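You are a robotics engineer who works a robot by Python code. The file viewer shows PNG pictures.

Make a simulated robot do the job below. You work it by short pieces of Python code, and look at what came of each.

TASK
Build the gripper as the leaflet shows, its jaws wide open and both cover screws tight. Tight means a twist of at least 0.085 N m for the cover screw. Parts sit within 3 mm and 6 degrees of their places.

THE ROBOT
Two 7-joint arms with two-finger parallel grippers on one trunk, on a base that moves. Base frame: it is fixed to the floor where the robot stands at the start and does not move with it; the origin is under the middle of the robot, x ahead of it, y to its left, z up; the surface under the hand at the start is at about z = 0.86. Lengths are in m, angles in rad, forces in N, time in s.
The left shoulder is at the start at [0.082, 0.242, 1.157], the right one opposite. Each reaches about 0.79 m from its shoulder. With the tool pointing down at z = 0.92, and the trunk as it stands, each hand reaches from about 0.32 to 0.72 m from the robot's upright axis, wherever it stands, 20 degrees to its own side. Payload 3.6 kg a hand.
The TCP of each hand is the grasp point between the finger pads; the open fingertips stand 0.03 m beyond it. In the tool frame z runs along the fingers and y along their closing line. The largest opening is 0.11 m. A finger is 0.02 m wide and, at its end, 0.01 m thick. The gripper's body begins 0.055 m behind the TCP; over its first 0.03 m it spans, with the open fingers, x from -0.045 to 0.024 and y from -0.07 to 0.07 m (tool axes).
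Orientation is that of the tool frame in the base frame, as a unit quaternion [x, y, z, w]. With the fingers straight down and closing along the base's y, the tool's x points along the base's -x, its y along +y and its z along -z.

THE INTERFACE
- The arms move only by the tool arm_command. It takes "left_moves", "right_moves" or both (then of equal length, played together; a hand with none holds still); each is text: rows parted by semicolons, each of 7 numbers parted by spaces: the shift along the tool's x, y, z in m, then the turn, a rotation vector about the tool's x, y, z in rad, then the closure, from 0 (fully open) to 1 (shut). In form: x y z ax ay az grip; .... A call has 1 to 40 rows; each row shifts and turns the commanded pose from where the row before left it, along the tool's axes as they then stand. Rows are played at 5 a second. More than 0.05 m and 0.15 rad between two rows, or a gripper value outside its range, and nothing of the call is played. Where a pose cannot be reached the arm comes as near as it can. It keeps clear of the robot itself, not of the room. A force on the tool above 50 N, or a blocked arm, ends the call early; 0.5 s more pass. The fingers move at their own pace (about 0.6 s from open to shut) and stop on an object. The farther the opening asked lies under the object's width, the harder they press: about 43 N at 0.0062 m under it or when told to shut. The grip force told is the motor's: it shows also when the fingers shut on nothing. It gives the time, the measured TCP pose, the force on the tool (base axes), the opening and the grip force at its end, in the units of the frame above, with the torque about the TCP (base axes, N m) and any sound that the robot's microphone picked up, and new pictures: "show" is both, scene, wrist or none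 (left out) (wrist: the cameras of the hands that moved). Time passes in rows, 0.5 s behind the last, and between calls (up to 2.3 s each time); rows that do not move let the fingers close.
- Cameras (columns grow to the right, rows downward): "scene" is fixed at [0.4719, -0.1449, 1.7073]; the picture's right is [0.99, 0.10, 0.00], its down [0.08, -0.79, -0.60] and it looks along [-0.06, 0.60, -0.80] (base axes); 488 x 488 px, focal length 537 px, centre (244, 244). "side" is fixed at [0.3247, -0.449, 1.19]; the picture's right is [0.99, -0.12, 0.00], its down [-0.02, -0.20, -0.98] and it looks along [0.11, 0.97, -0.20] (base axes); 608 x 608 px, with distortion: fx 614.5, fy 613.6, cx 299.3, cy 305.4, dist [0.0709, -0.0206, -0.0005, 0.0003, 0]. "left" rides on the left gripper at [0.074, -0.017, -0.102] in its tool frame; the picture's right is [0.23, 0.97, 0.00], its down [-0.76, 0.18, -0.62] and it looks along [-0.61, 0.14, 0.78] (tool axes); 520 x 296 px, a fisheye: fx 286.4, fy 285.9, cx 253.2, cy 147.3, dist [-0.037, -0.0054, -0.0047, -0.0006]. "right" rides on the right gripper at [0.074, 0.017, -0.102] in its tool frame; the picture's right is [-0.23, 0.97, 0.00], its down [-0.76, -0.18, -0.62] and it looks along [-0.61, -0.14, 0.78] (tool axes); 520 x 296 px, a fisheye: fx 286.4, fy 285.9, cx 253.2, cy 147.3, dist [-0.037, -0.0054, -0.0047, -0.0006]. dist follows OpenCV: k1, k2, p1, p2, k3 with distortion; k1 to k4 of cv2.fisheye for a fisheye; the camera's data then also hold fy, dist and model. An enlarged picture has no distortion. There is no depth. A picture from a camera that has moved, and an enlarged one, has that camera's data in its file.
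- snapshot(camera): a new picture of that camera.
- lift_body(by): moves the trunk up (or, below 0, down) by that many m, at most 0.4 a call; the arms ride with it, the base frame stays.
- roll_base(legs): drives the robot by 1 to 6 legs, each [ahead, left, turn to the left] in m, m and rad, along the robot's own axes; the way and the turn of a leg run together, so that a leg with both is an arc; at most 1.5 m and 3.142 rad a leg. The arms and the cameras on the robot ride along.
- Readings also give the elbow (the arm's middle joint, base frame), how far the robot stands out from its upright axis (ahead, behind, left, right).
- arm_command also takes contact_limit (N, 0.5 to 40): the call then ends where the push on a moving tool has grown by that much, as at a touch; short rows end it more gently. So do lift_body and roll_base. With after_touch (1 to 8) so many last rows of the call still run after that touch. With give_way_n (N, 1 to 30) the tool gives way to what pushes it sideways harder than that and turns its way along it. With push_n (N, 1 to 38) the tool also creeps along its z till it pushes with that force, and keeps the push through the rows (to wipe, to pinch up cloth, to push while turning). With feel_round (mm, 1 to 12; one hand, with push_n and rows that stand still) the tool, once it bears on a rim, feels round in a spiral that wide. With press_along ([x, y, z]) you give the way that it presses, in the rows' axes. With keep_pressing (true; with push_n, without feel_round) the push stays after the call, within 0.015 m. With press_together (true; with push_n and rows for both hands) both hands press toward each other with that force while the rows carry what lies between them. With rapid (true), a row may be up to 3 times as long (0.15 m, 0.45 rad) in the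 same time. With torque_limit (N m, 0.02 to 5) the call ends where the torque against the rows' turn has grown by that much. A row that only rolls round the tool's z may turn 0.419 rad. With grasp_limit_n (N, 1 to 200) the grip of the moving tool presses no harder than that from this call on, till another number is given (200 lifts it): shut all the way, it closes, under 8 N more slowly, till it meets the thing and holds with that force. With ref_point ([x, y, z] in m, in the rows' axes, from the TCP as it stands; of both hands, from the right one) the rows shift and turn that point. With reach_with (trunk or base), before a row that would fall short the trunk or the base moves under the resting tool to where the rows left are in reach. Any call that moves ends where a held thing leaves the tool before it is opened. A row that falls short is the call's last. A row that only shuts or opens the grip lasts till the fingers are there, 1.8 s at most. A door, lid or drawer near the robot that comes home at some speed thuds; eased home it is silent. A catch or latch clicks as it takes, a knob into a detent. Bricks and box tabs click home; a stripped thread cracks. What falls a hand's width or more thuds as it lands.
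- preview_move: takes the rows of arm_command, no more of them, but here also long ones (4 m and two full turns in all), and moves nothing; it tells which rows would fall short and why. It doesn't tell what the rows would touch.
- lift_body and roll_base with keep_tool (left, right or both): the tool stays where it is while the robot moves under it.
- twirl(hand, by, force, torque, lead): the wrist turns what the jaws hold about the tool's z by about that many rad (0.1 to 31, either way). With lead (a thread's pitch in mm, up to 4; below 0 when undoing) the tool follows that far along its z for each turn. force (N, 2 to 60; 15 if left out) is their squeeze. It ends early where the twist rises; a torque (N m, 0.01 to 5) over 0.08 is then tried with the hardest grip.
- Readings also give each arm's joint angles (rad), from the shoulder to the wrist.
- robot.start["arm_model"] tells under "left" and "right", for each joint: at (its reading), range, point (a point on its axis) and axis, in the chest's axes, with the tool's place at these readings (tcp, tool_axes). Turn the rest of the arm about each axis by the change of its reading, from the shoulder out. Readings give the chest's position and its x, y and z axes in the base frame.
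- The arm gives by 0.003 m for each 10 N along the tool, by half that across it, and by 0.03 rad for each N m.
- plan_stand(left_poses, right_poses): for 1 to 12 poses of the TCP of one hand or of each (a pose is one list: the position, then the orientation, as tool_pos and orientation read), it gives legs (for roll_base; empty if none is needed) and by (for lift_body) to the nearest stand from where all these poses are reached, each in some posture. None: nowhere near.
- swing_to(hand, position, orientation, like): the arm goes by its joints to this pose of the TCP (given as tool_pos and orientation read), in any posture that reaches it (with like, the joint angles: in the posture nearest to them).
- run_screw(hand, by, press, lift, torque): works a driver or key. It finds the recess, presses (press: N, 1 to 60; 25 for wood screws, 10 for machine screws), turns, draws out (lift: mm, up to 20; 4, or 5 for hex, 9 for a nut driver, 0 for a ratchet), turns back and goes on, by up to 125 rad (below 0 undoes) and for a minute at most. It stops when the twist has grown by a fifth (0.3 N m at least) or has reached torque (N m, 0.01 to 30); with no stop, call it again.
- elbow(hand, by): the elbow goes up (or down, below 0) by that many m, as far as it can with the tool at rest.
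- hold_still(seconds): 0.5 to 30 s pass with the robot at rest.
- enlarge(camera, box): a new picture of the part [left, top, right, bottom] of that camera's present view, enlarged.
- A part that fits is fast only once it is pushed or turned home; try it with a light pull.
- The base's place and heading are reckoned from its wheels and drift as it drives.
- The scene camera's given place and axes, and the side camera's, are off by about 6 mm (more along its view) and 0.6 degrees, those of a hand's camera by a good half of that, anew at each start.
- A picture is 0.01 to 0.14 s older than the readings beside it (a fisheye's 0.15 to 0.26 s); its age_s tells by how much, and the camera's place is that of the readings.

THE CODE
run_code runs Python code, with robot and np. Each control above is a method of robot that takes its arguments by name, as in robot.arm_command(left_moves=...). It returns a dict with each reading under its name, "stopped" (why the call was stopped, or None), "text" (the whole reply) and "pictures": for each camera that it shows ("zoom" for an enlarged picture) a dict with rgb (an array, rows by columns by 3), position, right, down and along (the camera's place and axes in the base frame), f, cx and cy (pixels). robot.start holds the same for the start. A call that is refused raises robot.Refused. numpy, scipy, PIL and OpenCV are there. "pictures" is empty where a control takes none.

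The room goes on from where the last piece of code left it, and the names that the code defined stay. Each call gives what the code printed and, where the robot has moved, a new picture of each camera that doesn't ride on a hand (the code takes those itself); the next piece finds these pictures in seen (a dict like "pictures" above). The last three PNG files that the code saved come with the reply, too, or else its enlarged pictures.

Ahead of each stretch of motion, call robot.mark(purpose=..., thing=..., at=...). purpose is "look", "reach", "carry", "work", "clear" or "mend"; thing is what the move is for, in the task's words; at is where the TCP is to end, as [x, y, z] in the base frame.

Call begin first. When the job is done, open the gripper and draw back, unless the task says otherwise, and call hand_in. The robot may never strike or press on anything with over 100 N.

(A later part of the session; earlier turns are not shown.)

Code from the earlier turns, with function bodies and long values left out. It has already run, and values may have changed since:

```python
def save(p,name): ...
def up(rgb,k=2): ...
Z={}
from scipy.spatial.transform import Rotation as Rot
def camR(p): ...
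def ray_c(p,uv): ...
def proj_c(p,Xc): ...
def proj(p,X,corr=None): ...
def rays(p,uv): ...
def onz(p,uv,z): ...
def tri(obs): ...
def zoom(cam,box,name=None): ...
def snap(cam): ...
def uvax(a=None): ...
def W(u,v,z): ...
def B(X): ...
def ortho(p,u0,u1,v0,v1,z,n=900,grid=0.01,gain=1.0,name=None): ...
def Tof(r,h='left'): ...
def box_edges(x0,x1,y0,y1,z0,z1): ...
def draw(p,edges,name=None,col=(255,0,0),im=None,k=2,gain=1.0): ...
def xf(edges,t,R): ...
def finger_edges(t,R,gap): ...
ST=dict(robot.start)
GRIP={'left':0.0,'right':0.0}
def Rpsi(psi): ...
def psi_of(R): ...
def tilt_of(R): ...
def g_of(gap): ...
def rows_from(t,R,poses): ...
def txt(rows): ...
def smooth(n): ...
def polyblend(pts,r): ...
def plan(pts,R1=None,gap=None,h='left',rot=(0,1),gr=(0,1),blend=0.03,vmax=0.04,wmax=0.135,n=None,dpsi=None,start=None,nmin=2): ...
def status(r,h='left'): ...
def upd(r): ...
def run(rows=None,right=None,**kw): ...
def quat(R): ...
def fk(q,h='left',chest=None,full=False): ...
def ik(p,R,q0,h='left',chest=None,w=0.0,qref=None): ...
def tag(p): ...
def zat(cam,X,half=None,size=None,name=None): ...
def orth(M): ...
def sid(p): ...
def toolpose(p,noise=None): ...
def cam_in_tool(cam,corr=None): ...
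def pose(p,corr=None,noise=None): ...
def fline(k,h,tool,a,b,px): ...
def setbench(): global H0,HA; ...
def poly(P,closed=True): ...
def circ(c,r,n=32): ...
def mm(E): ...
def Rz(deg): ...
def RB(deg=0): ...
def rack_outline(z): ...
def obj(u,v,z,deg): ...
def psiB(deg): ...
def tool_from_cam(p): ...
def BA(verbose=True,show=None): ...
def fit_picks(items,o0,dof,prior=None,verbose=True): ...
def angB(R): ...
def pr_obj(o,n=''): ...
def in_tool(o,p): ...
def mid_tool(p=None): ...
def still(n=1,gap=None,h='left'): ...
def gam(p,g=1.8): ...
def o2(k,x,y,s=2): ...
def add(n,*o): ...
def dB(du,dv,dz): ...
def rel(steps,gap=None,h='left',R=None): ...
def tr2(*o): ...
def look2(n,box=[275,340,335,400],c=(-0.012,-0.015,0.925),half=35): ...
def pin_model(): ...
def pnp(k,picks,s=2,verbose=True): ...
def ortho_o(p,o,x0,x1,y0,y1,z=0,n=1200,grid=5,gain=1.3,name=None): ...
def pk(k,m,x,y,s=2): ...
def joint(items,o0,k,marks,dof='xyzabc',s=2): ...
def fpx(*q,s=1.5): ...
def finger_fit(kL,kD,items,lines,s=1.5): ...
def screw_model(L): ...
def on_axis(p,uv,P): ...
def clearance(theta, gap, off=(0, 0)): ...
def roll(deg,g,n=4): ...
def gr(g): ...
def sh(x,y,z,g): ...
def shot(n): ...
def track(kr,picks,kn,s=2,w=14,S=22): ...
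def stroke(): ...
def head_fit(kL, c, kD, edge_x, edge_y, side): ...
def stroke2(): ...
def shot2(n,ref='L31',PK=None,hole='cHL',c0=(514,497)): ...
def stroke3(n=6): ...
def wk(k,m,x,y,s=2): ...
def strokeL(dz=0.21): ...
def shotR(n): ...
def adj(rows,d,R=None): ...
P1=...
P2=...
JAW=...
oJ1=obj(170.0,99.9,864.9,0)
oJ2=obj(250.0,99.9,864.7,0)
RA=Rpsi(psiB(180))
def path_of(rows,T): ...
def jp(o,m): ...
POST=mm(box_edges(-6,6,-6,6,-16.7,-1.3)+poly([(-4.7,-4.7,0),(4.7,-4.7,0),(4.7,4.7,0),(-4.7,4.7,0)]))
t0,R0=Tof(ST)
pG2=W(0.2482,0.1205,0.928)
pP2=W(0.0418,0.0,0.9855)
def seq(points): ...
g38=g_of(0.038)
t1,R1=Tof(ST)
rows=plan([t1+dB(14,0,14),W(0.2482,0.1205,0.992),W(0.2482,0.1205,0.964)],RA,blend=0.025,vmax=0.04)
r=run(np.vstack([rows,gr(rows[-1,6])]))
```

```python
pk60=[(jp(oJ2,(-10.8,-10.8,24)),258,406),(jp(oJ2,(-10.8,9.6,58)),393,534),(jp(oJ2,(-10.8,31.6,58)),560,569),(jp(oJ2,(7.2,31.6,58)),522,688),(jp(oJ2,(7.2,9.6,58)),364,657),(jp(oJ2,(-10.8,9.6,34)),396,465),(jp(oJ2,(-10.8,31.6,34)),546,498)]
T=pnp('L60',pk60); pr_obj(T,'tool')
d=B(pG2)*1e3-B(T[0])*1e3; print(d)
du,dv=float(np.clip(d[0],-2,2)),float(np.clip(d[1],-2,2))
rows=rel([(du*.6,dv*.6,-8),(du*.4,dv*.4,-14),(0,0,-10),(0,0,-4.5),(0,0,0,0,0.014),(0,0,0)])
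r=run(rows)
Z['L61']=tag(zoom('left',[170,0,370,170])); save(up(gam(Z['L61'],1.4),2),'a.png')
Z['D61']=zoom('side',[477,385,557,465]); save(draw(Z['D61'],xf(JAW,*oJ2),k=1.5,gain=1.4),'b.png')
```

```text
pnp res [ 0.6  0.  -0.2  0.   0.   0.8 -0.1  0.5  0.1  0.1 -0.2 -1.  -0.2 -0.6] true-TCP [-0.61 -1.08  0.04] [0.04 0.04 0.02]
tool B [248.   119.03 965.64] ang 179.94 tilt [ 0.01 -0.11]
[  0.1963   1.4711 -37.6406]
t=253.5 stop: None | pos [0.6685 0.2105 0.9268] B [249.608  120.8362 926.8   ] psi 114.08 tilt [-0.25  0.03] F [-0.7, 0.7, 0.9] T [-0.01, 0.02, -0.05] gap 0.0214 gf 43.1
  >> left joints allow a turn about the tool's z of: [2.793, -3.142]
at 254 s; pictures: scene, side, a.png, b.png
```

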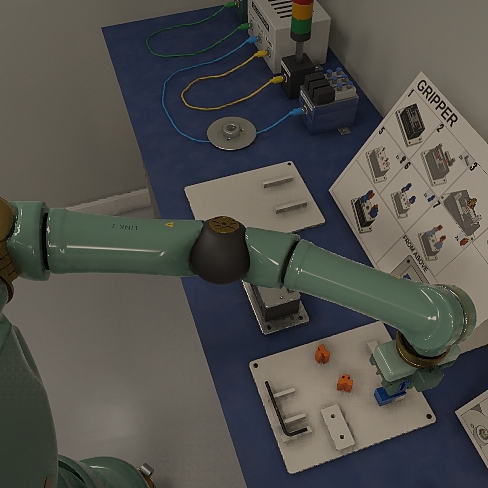

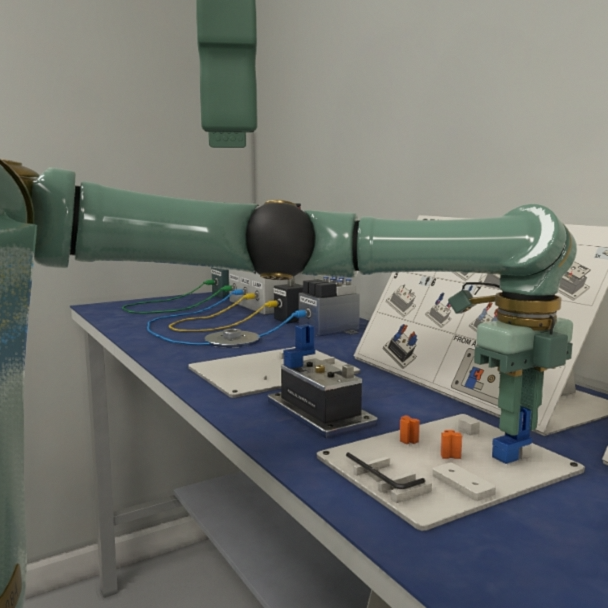

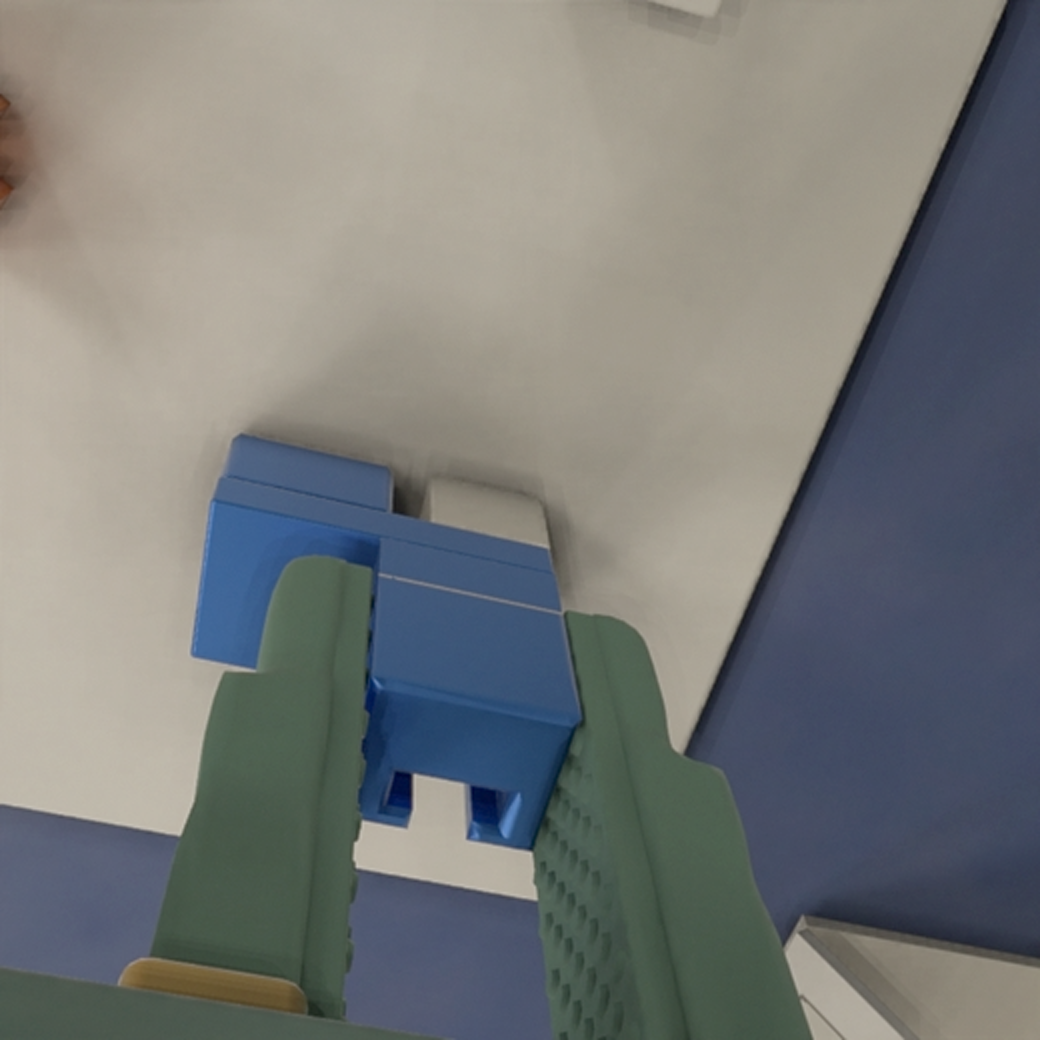

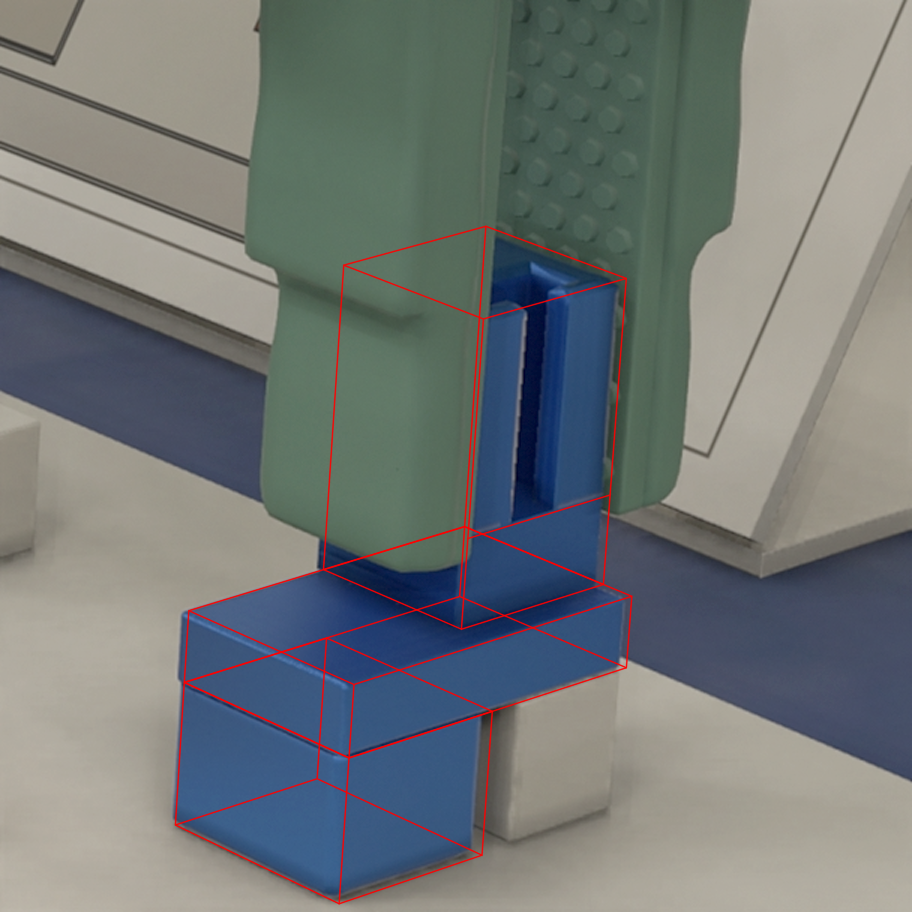

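```python
oJ2g=obj(250.0,99.1,864.8,0)
pk61=[(jp(oJ2g,(-10.8,-10.8,24)),211,500),(jp(oJ2g,(10.8,-10.8,24)),190,655),(jp(oJ2g,(7.2,31.6,58)),534,851),(jp(oJ2g,(-10.8,31.6,34)),561,613),(jp(oJ2g,(-10.8,9.6,34)),379,575),(jp(oJ2g,(-10.8,-10.8,16)),218,475),(jp(oJ2g,(-10.8,10.8,16)),393,512),(jp(oJ2g,(-10.8,31.6,16)),549,547),(jp(oJ2g,(-10.8,31.6,58)),582,724)]
T=pnp('L61',pk61); pr_obj(T,'tool')
t0,R0=Tof(ST); tg=(T[0]+t0)/2
off=oJ2g[0]-tg; print('jaw origin from TCP (bench)',RB().T@off*1e3)
off2=off*[-1,-1,1]
hov=W(0.040,0.0206,0.9445)-off2
RZ0=Rpsi(psiB(0))
rows=plan([t0+[0,0,0.055],t0+dB(-45,-26,95),hov+[0,0,0.024],hov],RZ0,dpsi=-180+(180-angB(R0)),rot=(0.14,0.9),blend=0.025,vmax=0.035,wmax=0.148)
print(len(rows)); print(path_of(rows,(t0,R0)).round(1)); print(robot.preview_move(left_moves=txt(rows))['text'])
```

```text
pnp res [ 0.3  0.2  0.6  1.1 -0.5  2.6  0.2 -0.5 -0.7 -0.9  1.1 -0.  -1.   0.1  0.2 -0.1 -0.1 -1.4] true-TCP [-0.46 -0.66 -1.11] [-0.07 -0.06  0.04]
tool B [250.02 120.14 925.69] ang 179.81 tilt [-0.05 -0.2 ]
jaw origin from TCP (bench) [  0.1858 -21.3885 -61.447 ]
36
[[ 249.6  120.8  929.5  179.8   14. ]
 [ 249.6  120.8  933.1  179.8   14. ]
 [ 249.6  120.8  937.6  179.8   14. ]
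 [ 249.6  120.8  942.9  179.8   14. ]
 [ 249.6  120.8  949.2  179.8   14. ]
 [ 249.6  120.8  956.2  176.3   14. ]
 [ 249.2  120.6  964.1  172.2   14. ]
 [ 247.7  119.7  972.5  167.5   14. ]
 [ 244.5  117.9  981.   162.2   14. ]
 [ 239.6  115.1  989.2  156.4   14. ]
 [ 233.1  111.3  996.5  150.1   14. ]
 [ 225.5  106.9 1003.2  143.3   14. ]
 [ 217.5  102.3 1010.1  136.1   14. ]
 [ 208.5   97.1 1015.9  128.6   14. ]
 [ 198.6   91.3 1020.1  120.7   14. ]
 [ 188.    85.2 1022.4  112.6   14. ]
 [ 177.1   78.9 1023.2  104.4   14. ]
 [ 166.2   72.5 1023.7   96.    14. ]
 [ 155.2   66.1 1024.2   87.5   14. ]
 [ 144.3   59.8 1024.8   79.1   14. ]
 [ 133.5   53.5 1025.3   70.8   14. ]
 [ 123.    47.4 1025.8   62.6   14. ]
 [ 112.7   41.4 1026.4   54.6   14. ]
 [ 102.8   35.6 1026.8   46.9   14. ]
 [  93.2   30.  1027.3   39.6   14. ]
 [  84.1   24.8 1027.8   32.6   14. ]
 [  75.5   19.8 1028.2   26.1   14. ]
 [  67.5   15.1 1028.6   20.1   14. ]
 [  60.    10.8 1028.9   14.6   14. ]
 [  53.3    6.8 1028.1    9.6   14. ]
 [  47.7    3.6 1025.5    5.2   14. ]
 [  43.8    1.3 1021.3    1.4   14. ]
 [  41.6    0.  1016.5    0.    14. ]
 [  40.6   -0.5 1012.2    0.    14. ]
 [  40.3   -0.7 1008.6    0.    14. ]
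 [  40.2   -0.8 1005.9    0.    14. ]]
every row is in reach
at 254 s; pictures: scene, side
```

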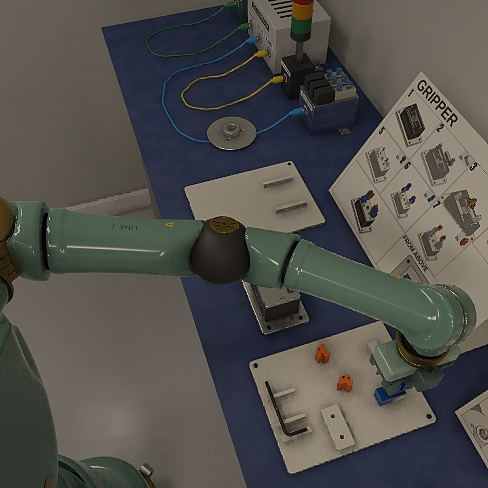

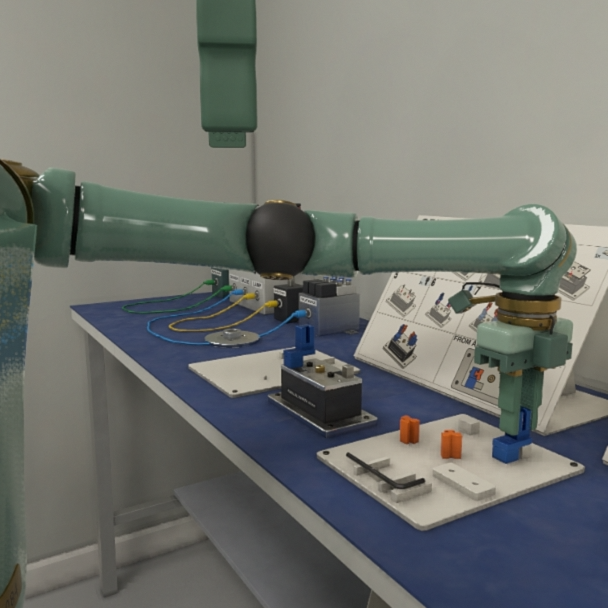

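```python
def plan2(pts,a1,N,r0,r1,gap=None,gr_=(0,1),blend=0.025,start=None):
    """like plan, with an even turn from row r0 to row r1 (soft ends); a1 = bench angle to end at (unwrapped)"""
    t0,R0=start if start is not None else Tof(ST)
    P,L=polyblend([t0]+list(pts),blend); a0=angB(R0); a0=a0-360 if a0>355 else a0
    dpsi=a1-a0; res=Rot.from_matrix((Rz(dpsi)@R0).T@Rpsi(psiB(a1))).as_rotvec()
    w=np.zeros(N); w[r0:r1]=1; w[r0]=w[r1-1]=0.5; F=np.cumsum(w)/w.sum()
    g0=GRIP['left']; g1=g0 if gap is None else g_of(gap); poses=[]
    for k,s in enumerate(smooth(N)):
        p=np.array([np.interp(s*L[-1],L,P[:,i]) for i in range(3)]); fg=np.clip(((k+1)/N-gr_[0])/(gr_[1]-gr_[0]),0,1)
        poses.append((p,Rz(dpsi*F[k])@R0@Rot.from_rotvec(res*F[k]).as_matrix(),g0+(g1-g0)*fg))
    return rows_from(t0,R0,poses)
rows=plan2([t0+[0,0,0.055],t0+dB(-45,-26,95),hov+[0,0,0.024],hov],0,28,3,26)
print(np.linalg.norm(rows[:,3:6],axis=1).max(),path_of(rows,(t0,R0)).round(1)[[0,1,2,3,4,5,-5,-4,-3,-2,-1]])
robot.mark(purpose='carry', thing='second jaw', at=(W(0.040,0.0206,0.9226)-off2).tolist())
r=run(np.vstack([rows,gr(rows[-1,6])])); print(ST['left_joint angles'])
Z['L62']=tag(zoom('left',[150,20,320,170])); save(up(gam(Z['L62'],1.4),2),'a.png')
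Z['D62']=zoom('side',[305,320,375,390]); save(up(gam(Z['D62'],1.4),2),'b.png')
Z['S62']=zat('scene',W(0.04,0.012,0.95),half=22); save(up(gam(Z['S62'],1.8),2),'c.png')
```

```text
0.14261494391947174 [[ 249.6  120.8  930.4  179.8   14. ]
 [ 249.6  120.8  935.5  179.8   14. ]
 [ 249.6  120.8  942.1  179.8   14. ]
 [ 249.6  120.8  950.1  175.7   14. ]
 [ 249.5  120.8  959.5  167.5   14. ]
 [ 248.3  120.1  970.   159.3   14. ]
 [  48.4    4.  1026.    12.3   14. ]
 [  43.4    1.1 1020.6    4.1   14. ]
 [  41.1   -0.3 1014.6    0.    14. ]
 [  40.3   -0.7 1009.6    0.    14. ]
 [  40.2   -0.8 1005.9    0.    14. ]]
t=259.5 stop: None | pos [0.4696 0.3514 1.0063] B [  39.3088   -2.4045 1006.3   ] psi 294.50 tilt [0.16 0.03] F [0.3, 0.6, -1.0] T [0.02, 0.05, 0.01] gap 0.0214 gf 42.9
  >> left joints allow a turn about the tool's z of: [0.524, -6.283]
[1.281, 1.066, -0.86, 1.862, 2.398, -2.47, -2.628]
at 260 s; pictures: scene, side, a.png, b.png, c.png
```

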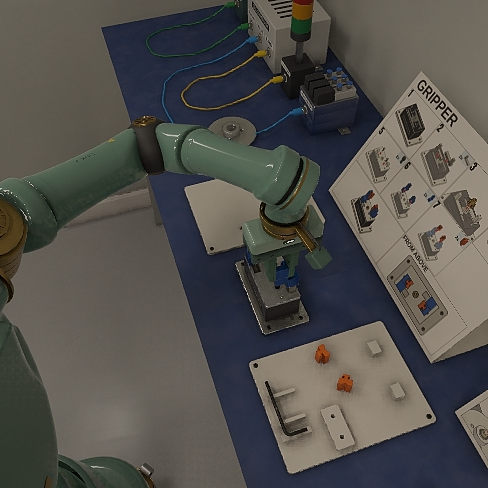

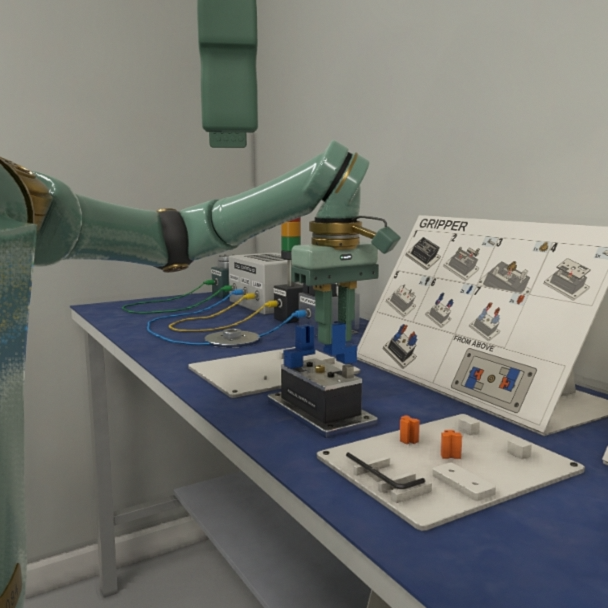

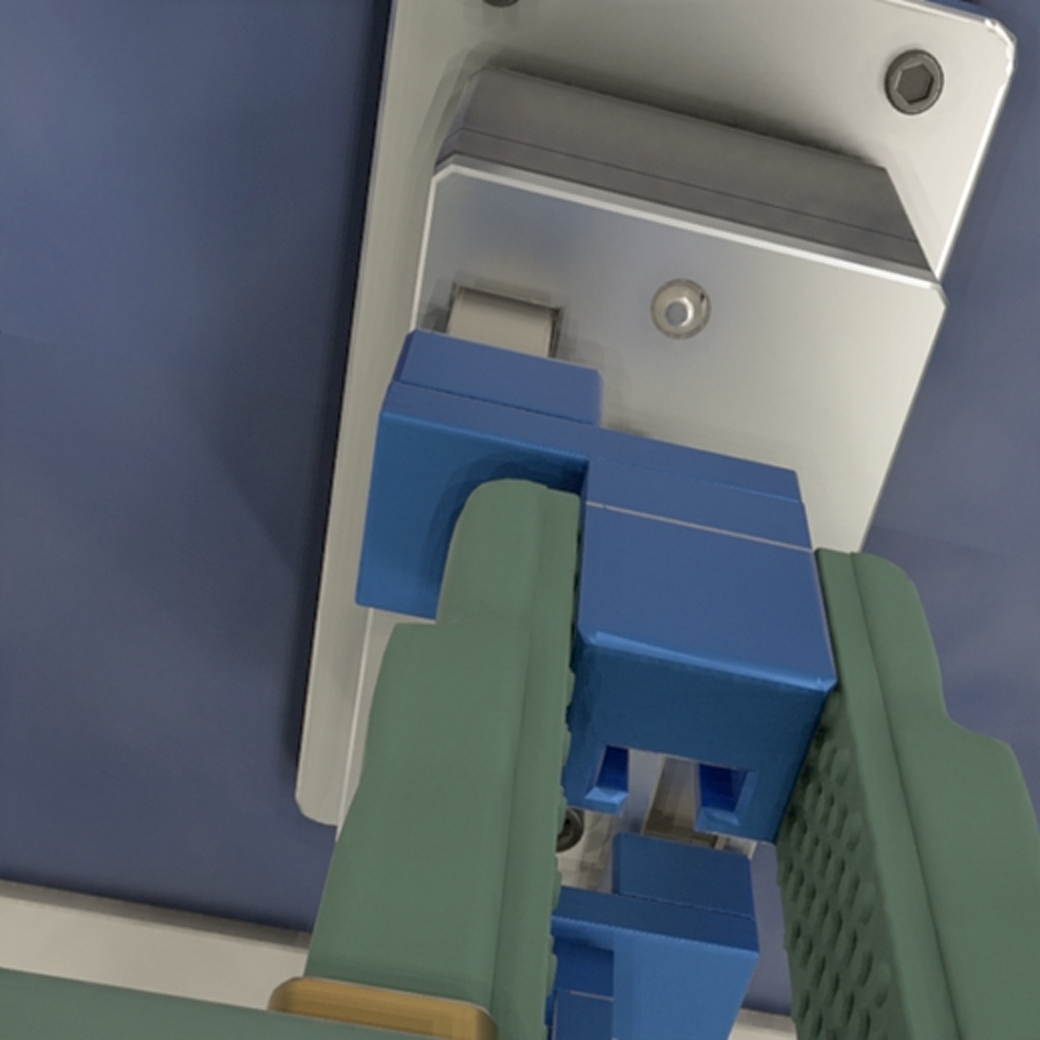

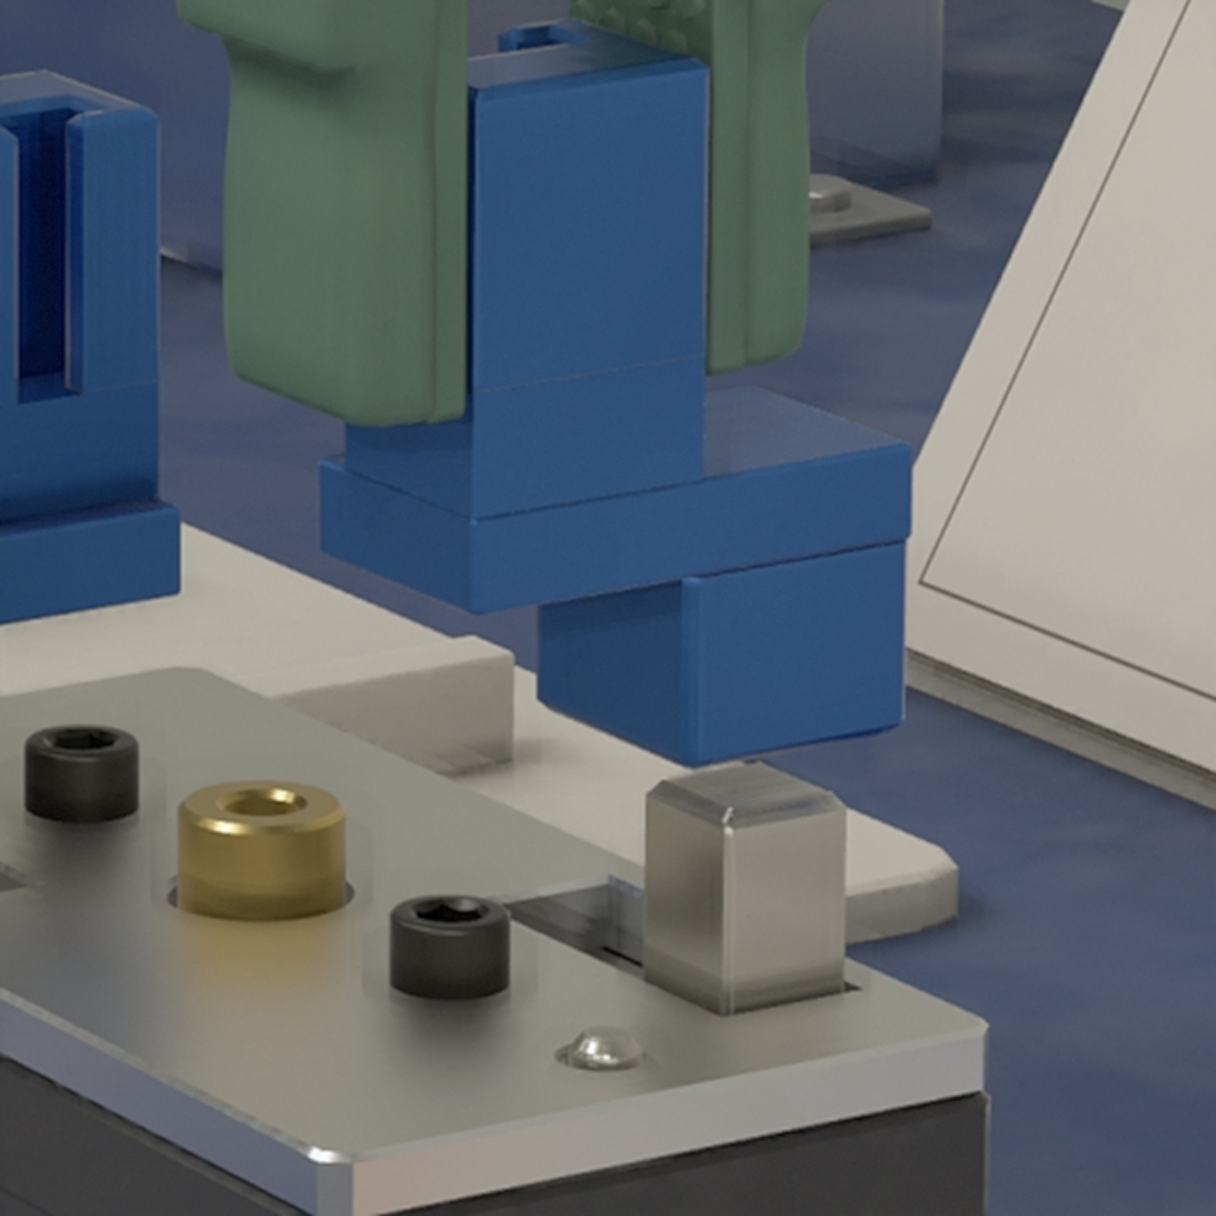

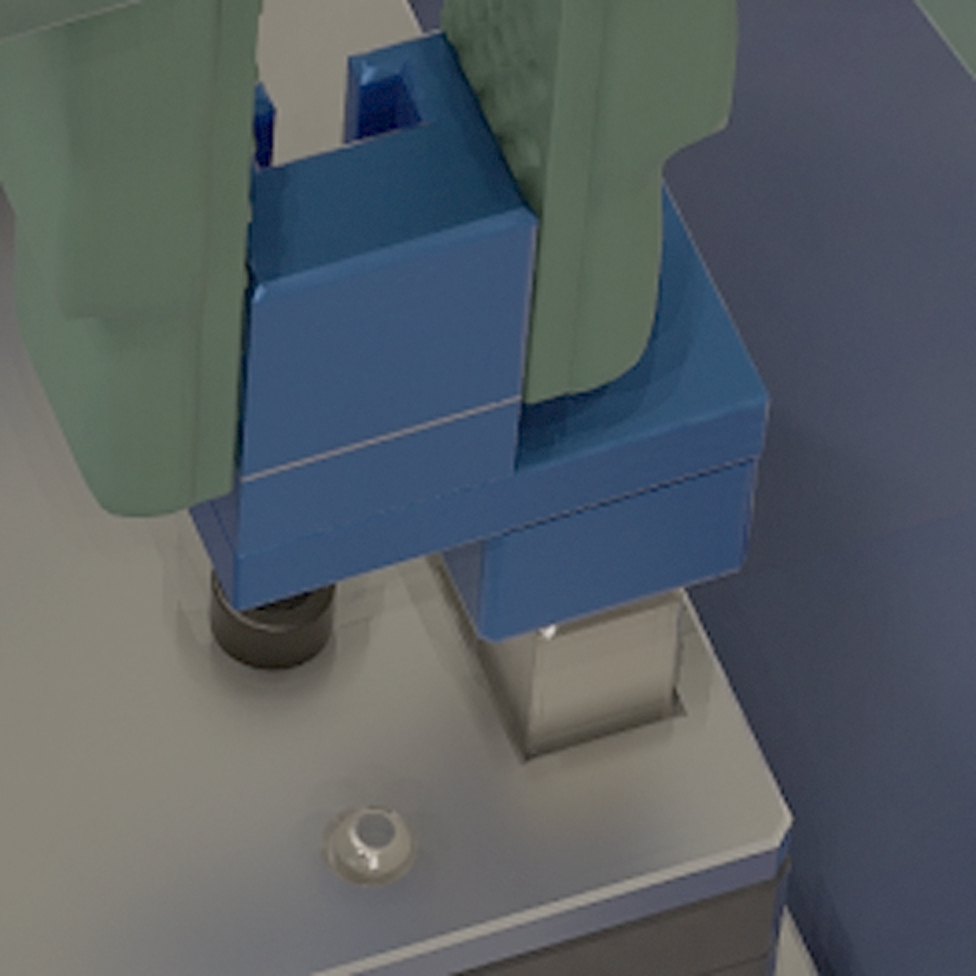

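```python
it=[pk('D62',(-10.8,-10.8,24),912,445),pk('D62',(-10.8,-10.8,16),912,538),pk('D62',(-10.8,31.6,24),474,519),pk('D62',(-10.8,31.6,16),473,614),pk('D62',(10.8,31.6,24),319,460),pk('D62',(10.8,31.6,16),320,551),pk('D62',(-10.8,9.6,58),709,64),pk('D62',(-10.8,9.6,34),705,355),pk('D62',(-10.8,9.6,24),703,479),pk('D62',(-10.8,31.6,34),474,393),
    pk('S62',(-10.8,-10.8,24),769,398),pk('S62',(-10.8,-10.8,16),763,457),pk('S62',(-10.8,31.6,16),234,611),pk('S62',(-10.8,31.6,34),240,482),pk('S62',(-10.8,9.6,34),521,398),pk('S62',(-10.8,9.6,24),515,471),pk('S62',(-10.8,9.6,58),536,214),pk('S62',(-10.8,31.6,58),254,294)]
o=fit_picks(it,obj(40,20.6,944,180),'xyzabc'); pr_obj(o,'jaw')
oPR=obj(40,20.6,938.0,0)
save(draw(Z['D62'],xf(JAW,*o)+xf(POST,*oPR),gain=1.4),'a.png'); save(draw(Z['S62'],xf(JAW,*o)+xf(POST,*oPR),gain=1.8),'b.png')
```

```text
res [ 0.5 -1.6 -0.3  0.3 -1.4  0.2 -1.2  2.3 -0.3 -2.1 -1.   1.  -0.4 -3.  -0.1  0.3  0.1 -0.2 -0.9  0.9  0.7 -0.  -0.   0.1  0.2  1.2  1.3 -0.9  0.7  0.   0.2
  1.   2.  -0.8 -0.1  0.7]
jaw B [ 38.15  19.25 943.1 ] ang 180.04 tilt [ 0.29 -0.27]
at 260 s; pictures: a.png, b.png
```

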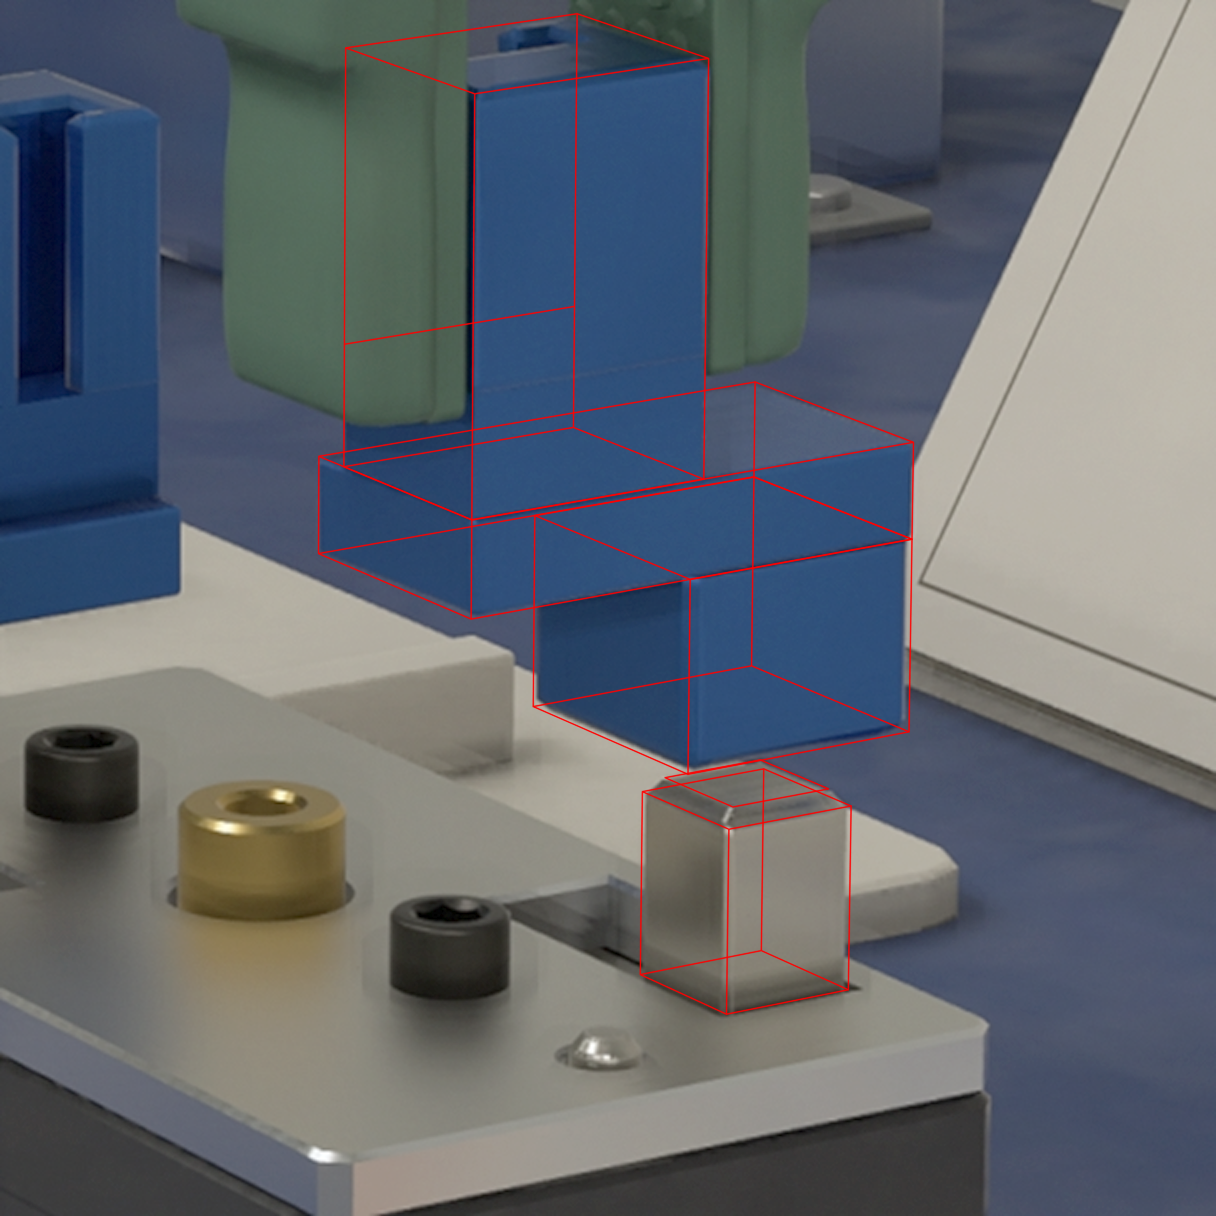

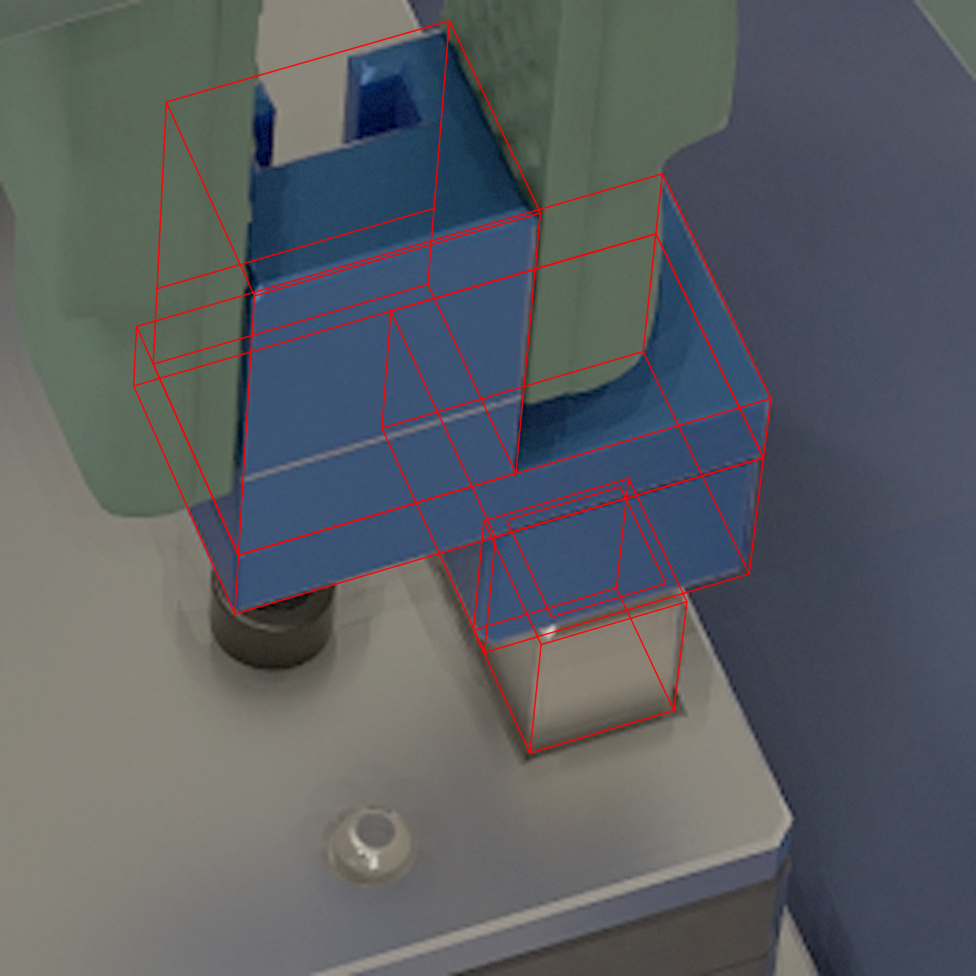

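```python
rows=rel([(1.8,1.3,-1.5)]+[(0,0,-2)]*3+[(0,0,-3)]*5)
r=run(rows,contact_limit=7)
Z['D63']=zoom('side',[305,325,375,395]); save(draw(Z['D63'],xf(JAW,*obj(40,20.6,922.6,180)),gain=1.4),'a.png')
```

```text
t=261.7 stop: None | pos [0.4722 0.3507 0.9854] B [ 41.0172  -0.3234 985.4   ] psi 294.65 tilt [0.09 0.35] F [-2.6, 2.7, 3.3] T [0.14, 0.13, 0.06] gap 0.0214 gf 42.6
  >> left joints allow a turn about the tool's z of: [0.524, -6.109] / heard: snap
at 262 s; pictures: scene, side, a.png
```

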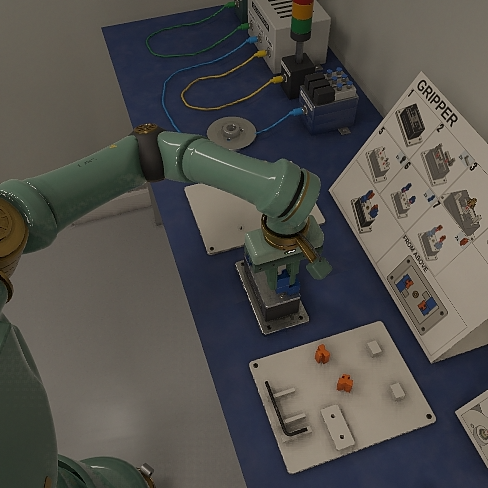

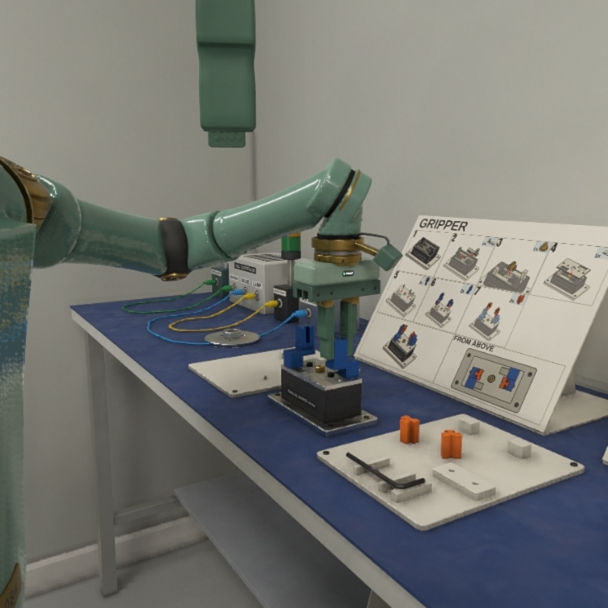

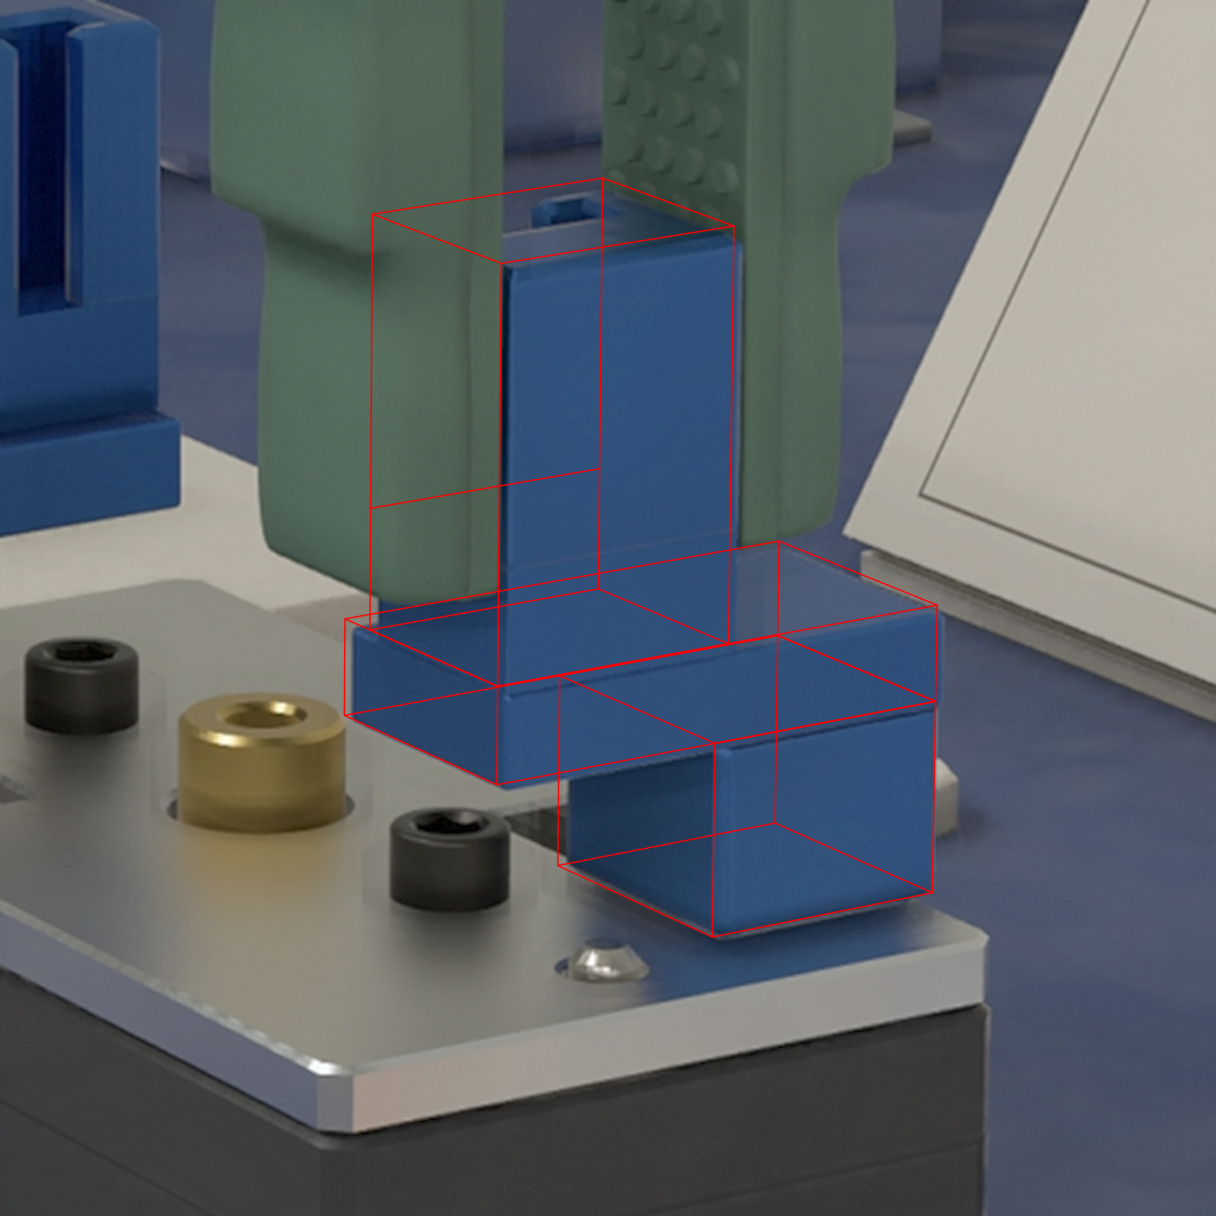

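```python
PADP=[(0,11),(9.6,11),(9.6,5),(6.4,0),(9.6,-5),(9.6,-11),(0,-11),(0,-2.6),(-3.3,-2.6),(-3.3,-6.1),(-7.3,-6.1),(-7.3,6.1),(-3.3,6.1),(-3.3,2.6),(0,2.6)]
def prism(P,z0,z1): return poly([p+(z0,) for p in P])+poly([p+(z1,) for p in P])+[(np.array(p+(z0,),float),np.array(p+(z1,),float)) for p in P]
PAD=mm(prism(PADP,0,30))
s=608/488
def padfit(J,kd,ks,od,o0,M):
    it=[]
    for k,m in M.items():
        a,b=J[k]; it+=[pk(kd,m,a[0]-od,a[1],1),pk(ks,m,b[0]-od,b[1]-608,s)]
    return fit_picks(it,o0,'xyzc',verbose=False)
oP1=padfit(P1,'P1d','P1s',0,obj(154,31.6,864.8,99),{'T1':(-7.3,6.1,30),'T2':(-7.3,-6.1,30),'T3':(-3.3,-6.1,30),'B1':(0,-11,30),'B2':(9.6,-11,30),'B3':(9.6,11,30),'B4':(0,11,30),'bT1':(-7.3,6.1,0),'bT2':(-7.3,-6.1,0),'bB1':(0,-11,0),'bB2':(9.6,-11,0)})
oP2=padfit(P2,'P2d','P2s',608,obj(210.6,49.1,864.8,-31),{'T1':(-7.3,-6.1,30),'T2':(-7.3,6.1,30),'B1':(0,-11,30),'B2':(0,11,30),'B3':(9.6,11,30),'B4':(9.6,-11,30),'bB4':(9.6,-11,0),'bB3':(9.6,11,0)})
pr_obj(oP1,'pad1'); pr_obj(oP2,'pad2')
Z['P1d2']=zoom('side',[392,408,432,448]); Z['P2d2']=zoom('side',[431,424,471,464]); Z['P1s2']=zoom('scene',[307,338,337,368]); Z['P2s2']=zoom('scene',[330,368,360,398])
save(np.vstack([np.hstack([draw(Z['P1d2'],xf(PAD,*oP1),k=1,gain=1.3,col=(0,255,255)),draw(Z['P2d2'],xf(PAD,*oP2),k=1,gain=1.3,col=(0,255,255))]),np.hstack([draw(Z['P1s2'],xf(PAD,*oP1),k=s,gain=1.6,col=(0,255,255))[:608,:608],draw(Z['P2s2'],xf(PAD,*oP2),k=s,gain=1.6,col=(0,255,255))[:608,:608]])]),'a.png')
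a=ortho_o(Z['J1s'],oJ1,-14,12,7.6,33.6,z=57.8,n=600,grid=2,gain=1.9); b=ortho_o(Z['L55'],oJ1,-14,12,7.6,33.6,z=57.8,n=600,grid=2,gain=1.5)
c=ortho_o(Z['P1s2'],oP1,-13,13,-13,13,z=29.8,n=600,grid=2,gain=1.5); d=ortho_o(Z['P2s2'],oP2,-13,13,-13,13,z=29.8,n=600,grid=2,gain=1.5)
save(np.vstack([np.hstack([a[:599,:599],b[:599,:599]]),np.hstack([c[:599,:599],d[:599,:599]])]),'b.png')
```

```text
pad1 B [154.15  31.7  864.65] ang 99.02 tilt [0. 0.]
pad2 B [210.48  49.2  864.37] ang 329.80 tilt [0. 0.]
at 262 s; pictures: a.png, b.png
```

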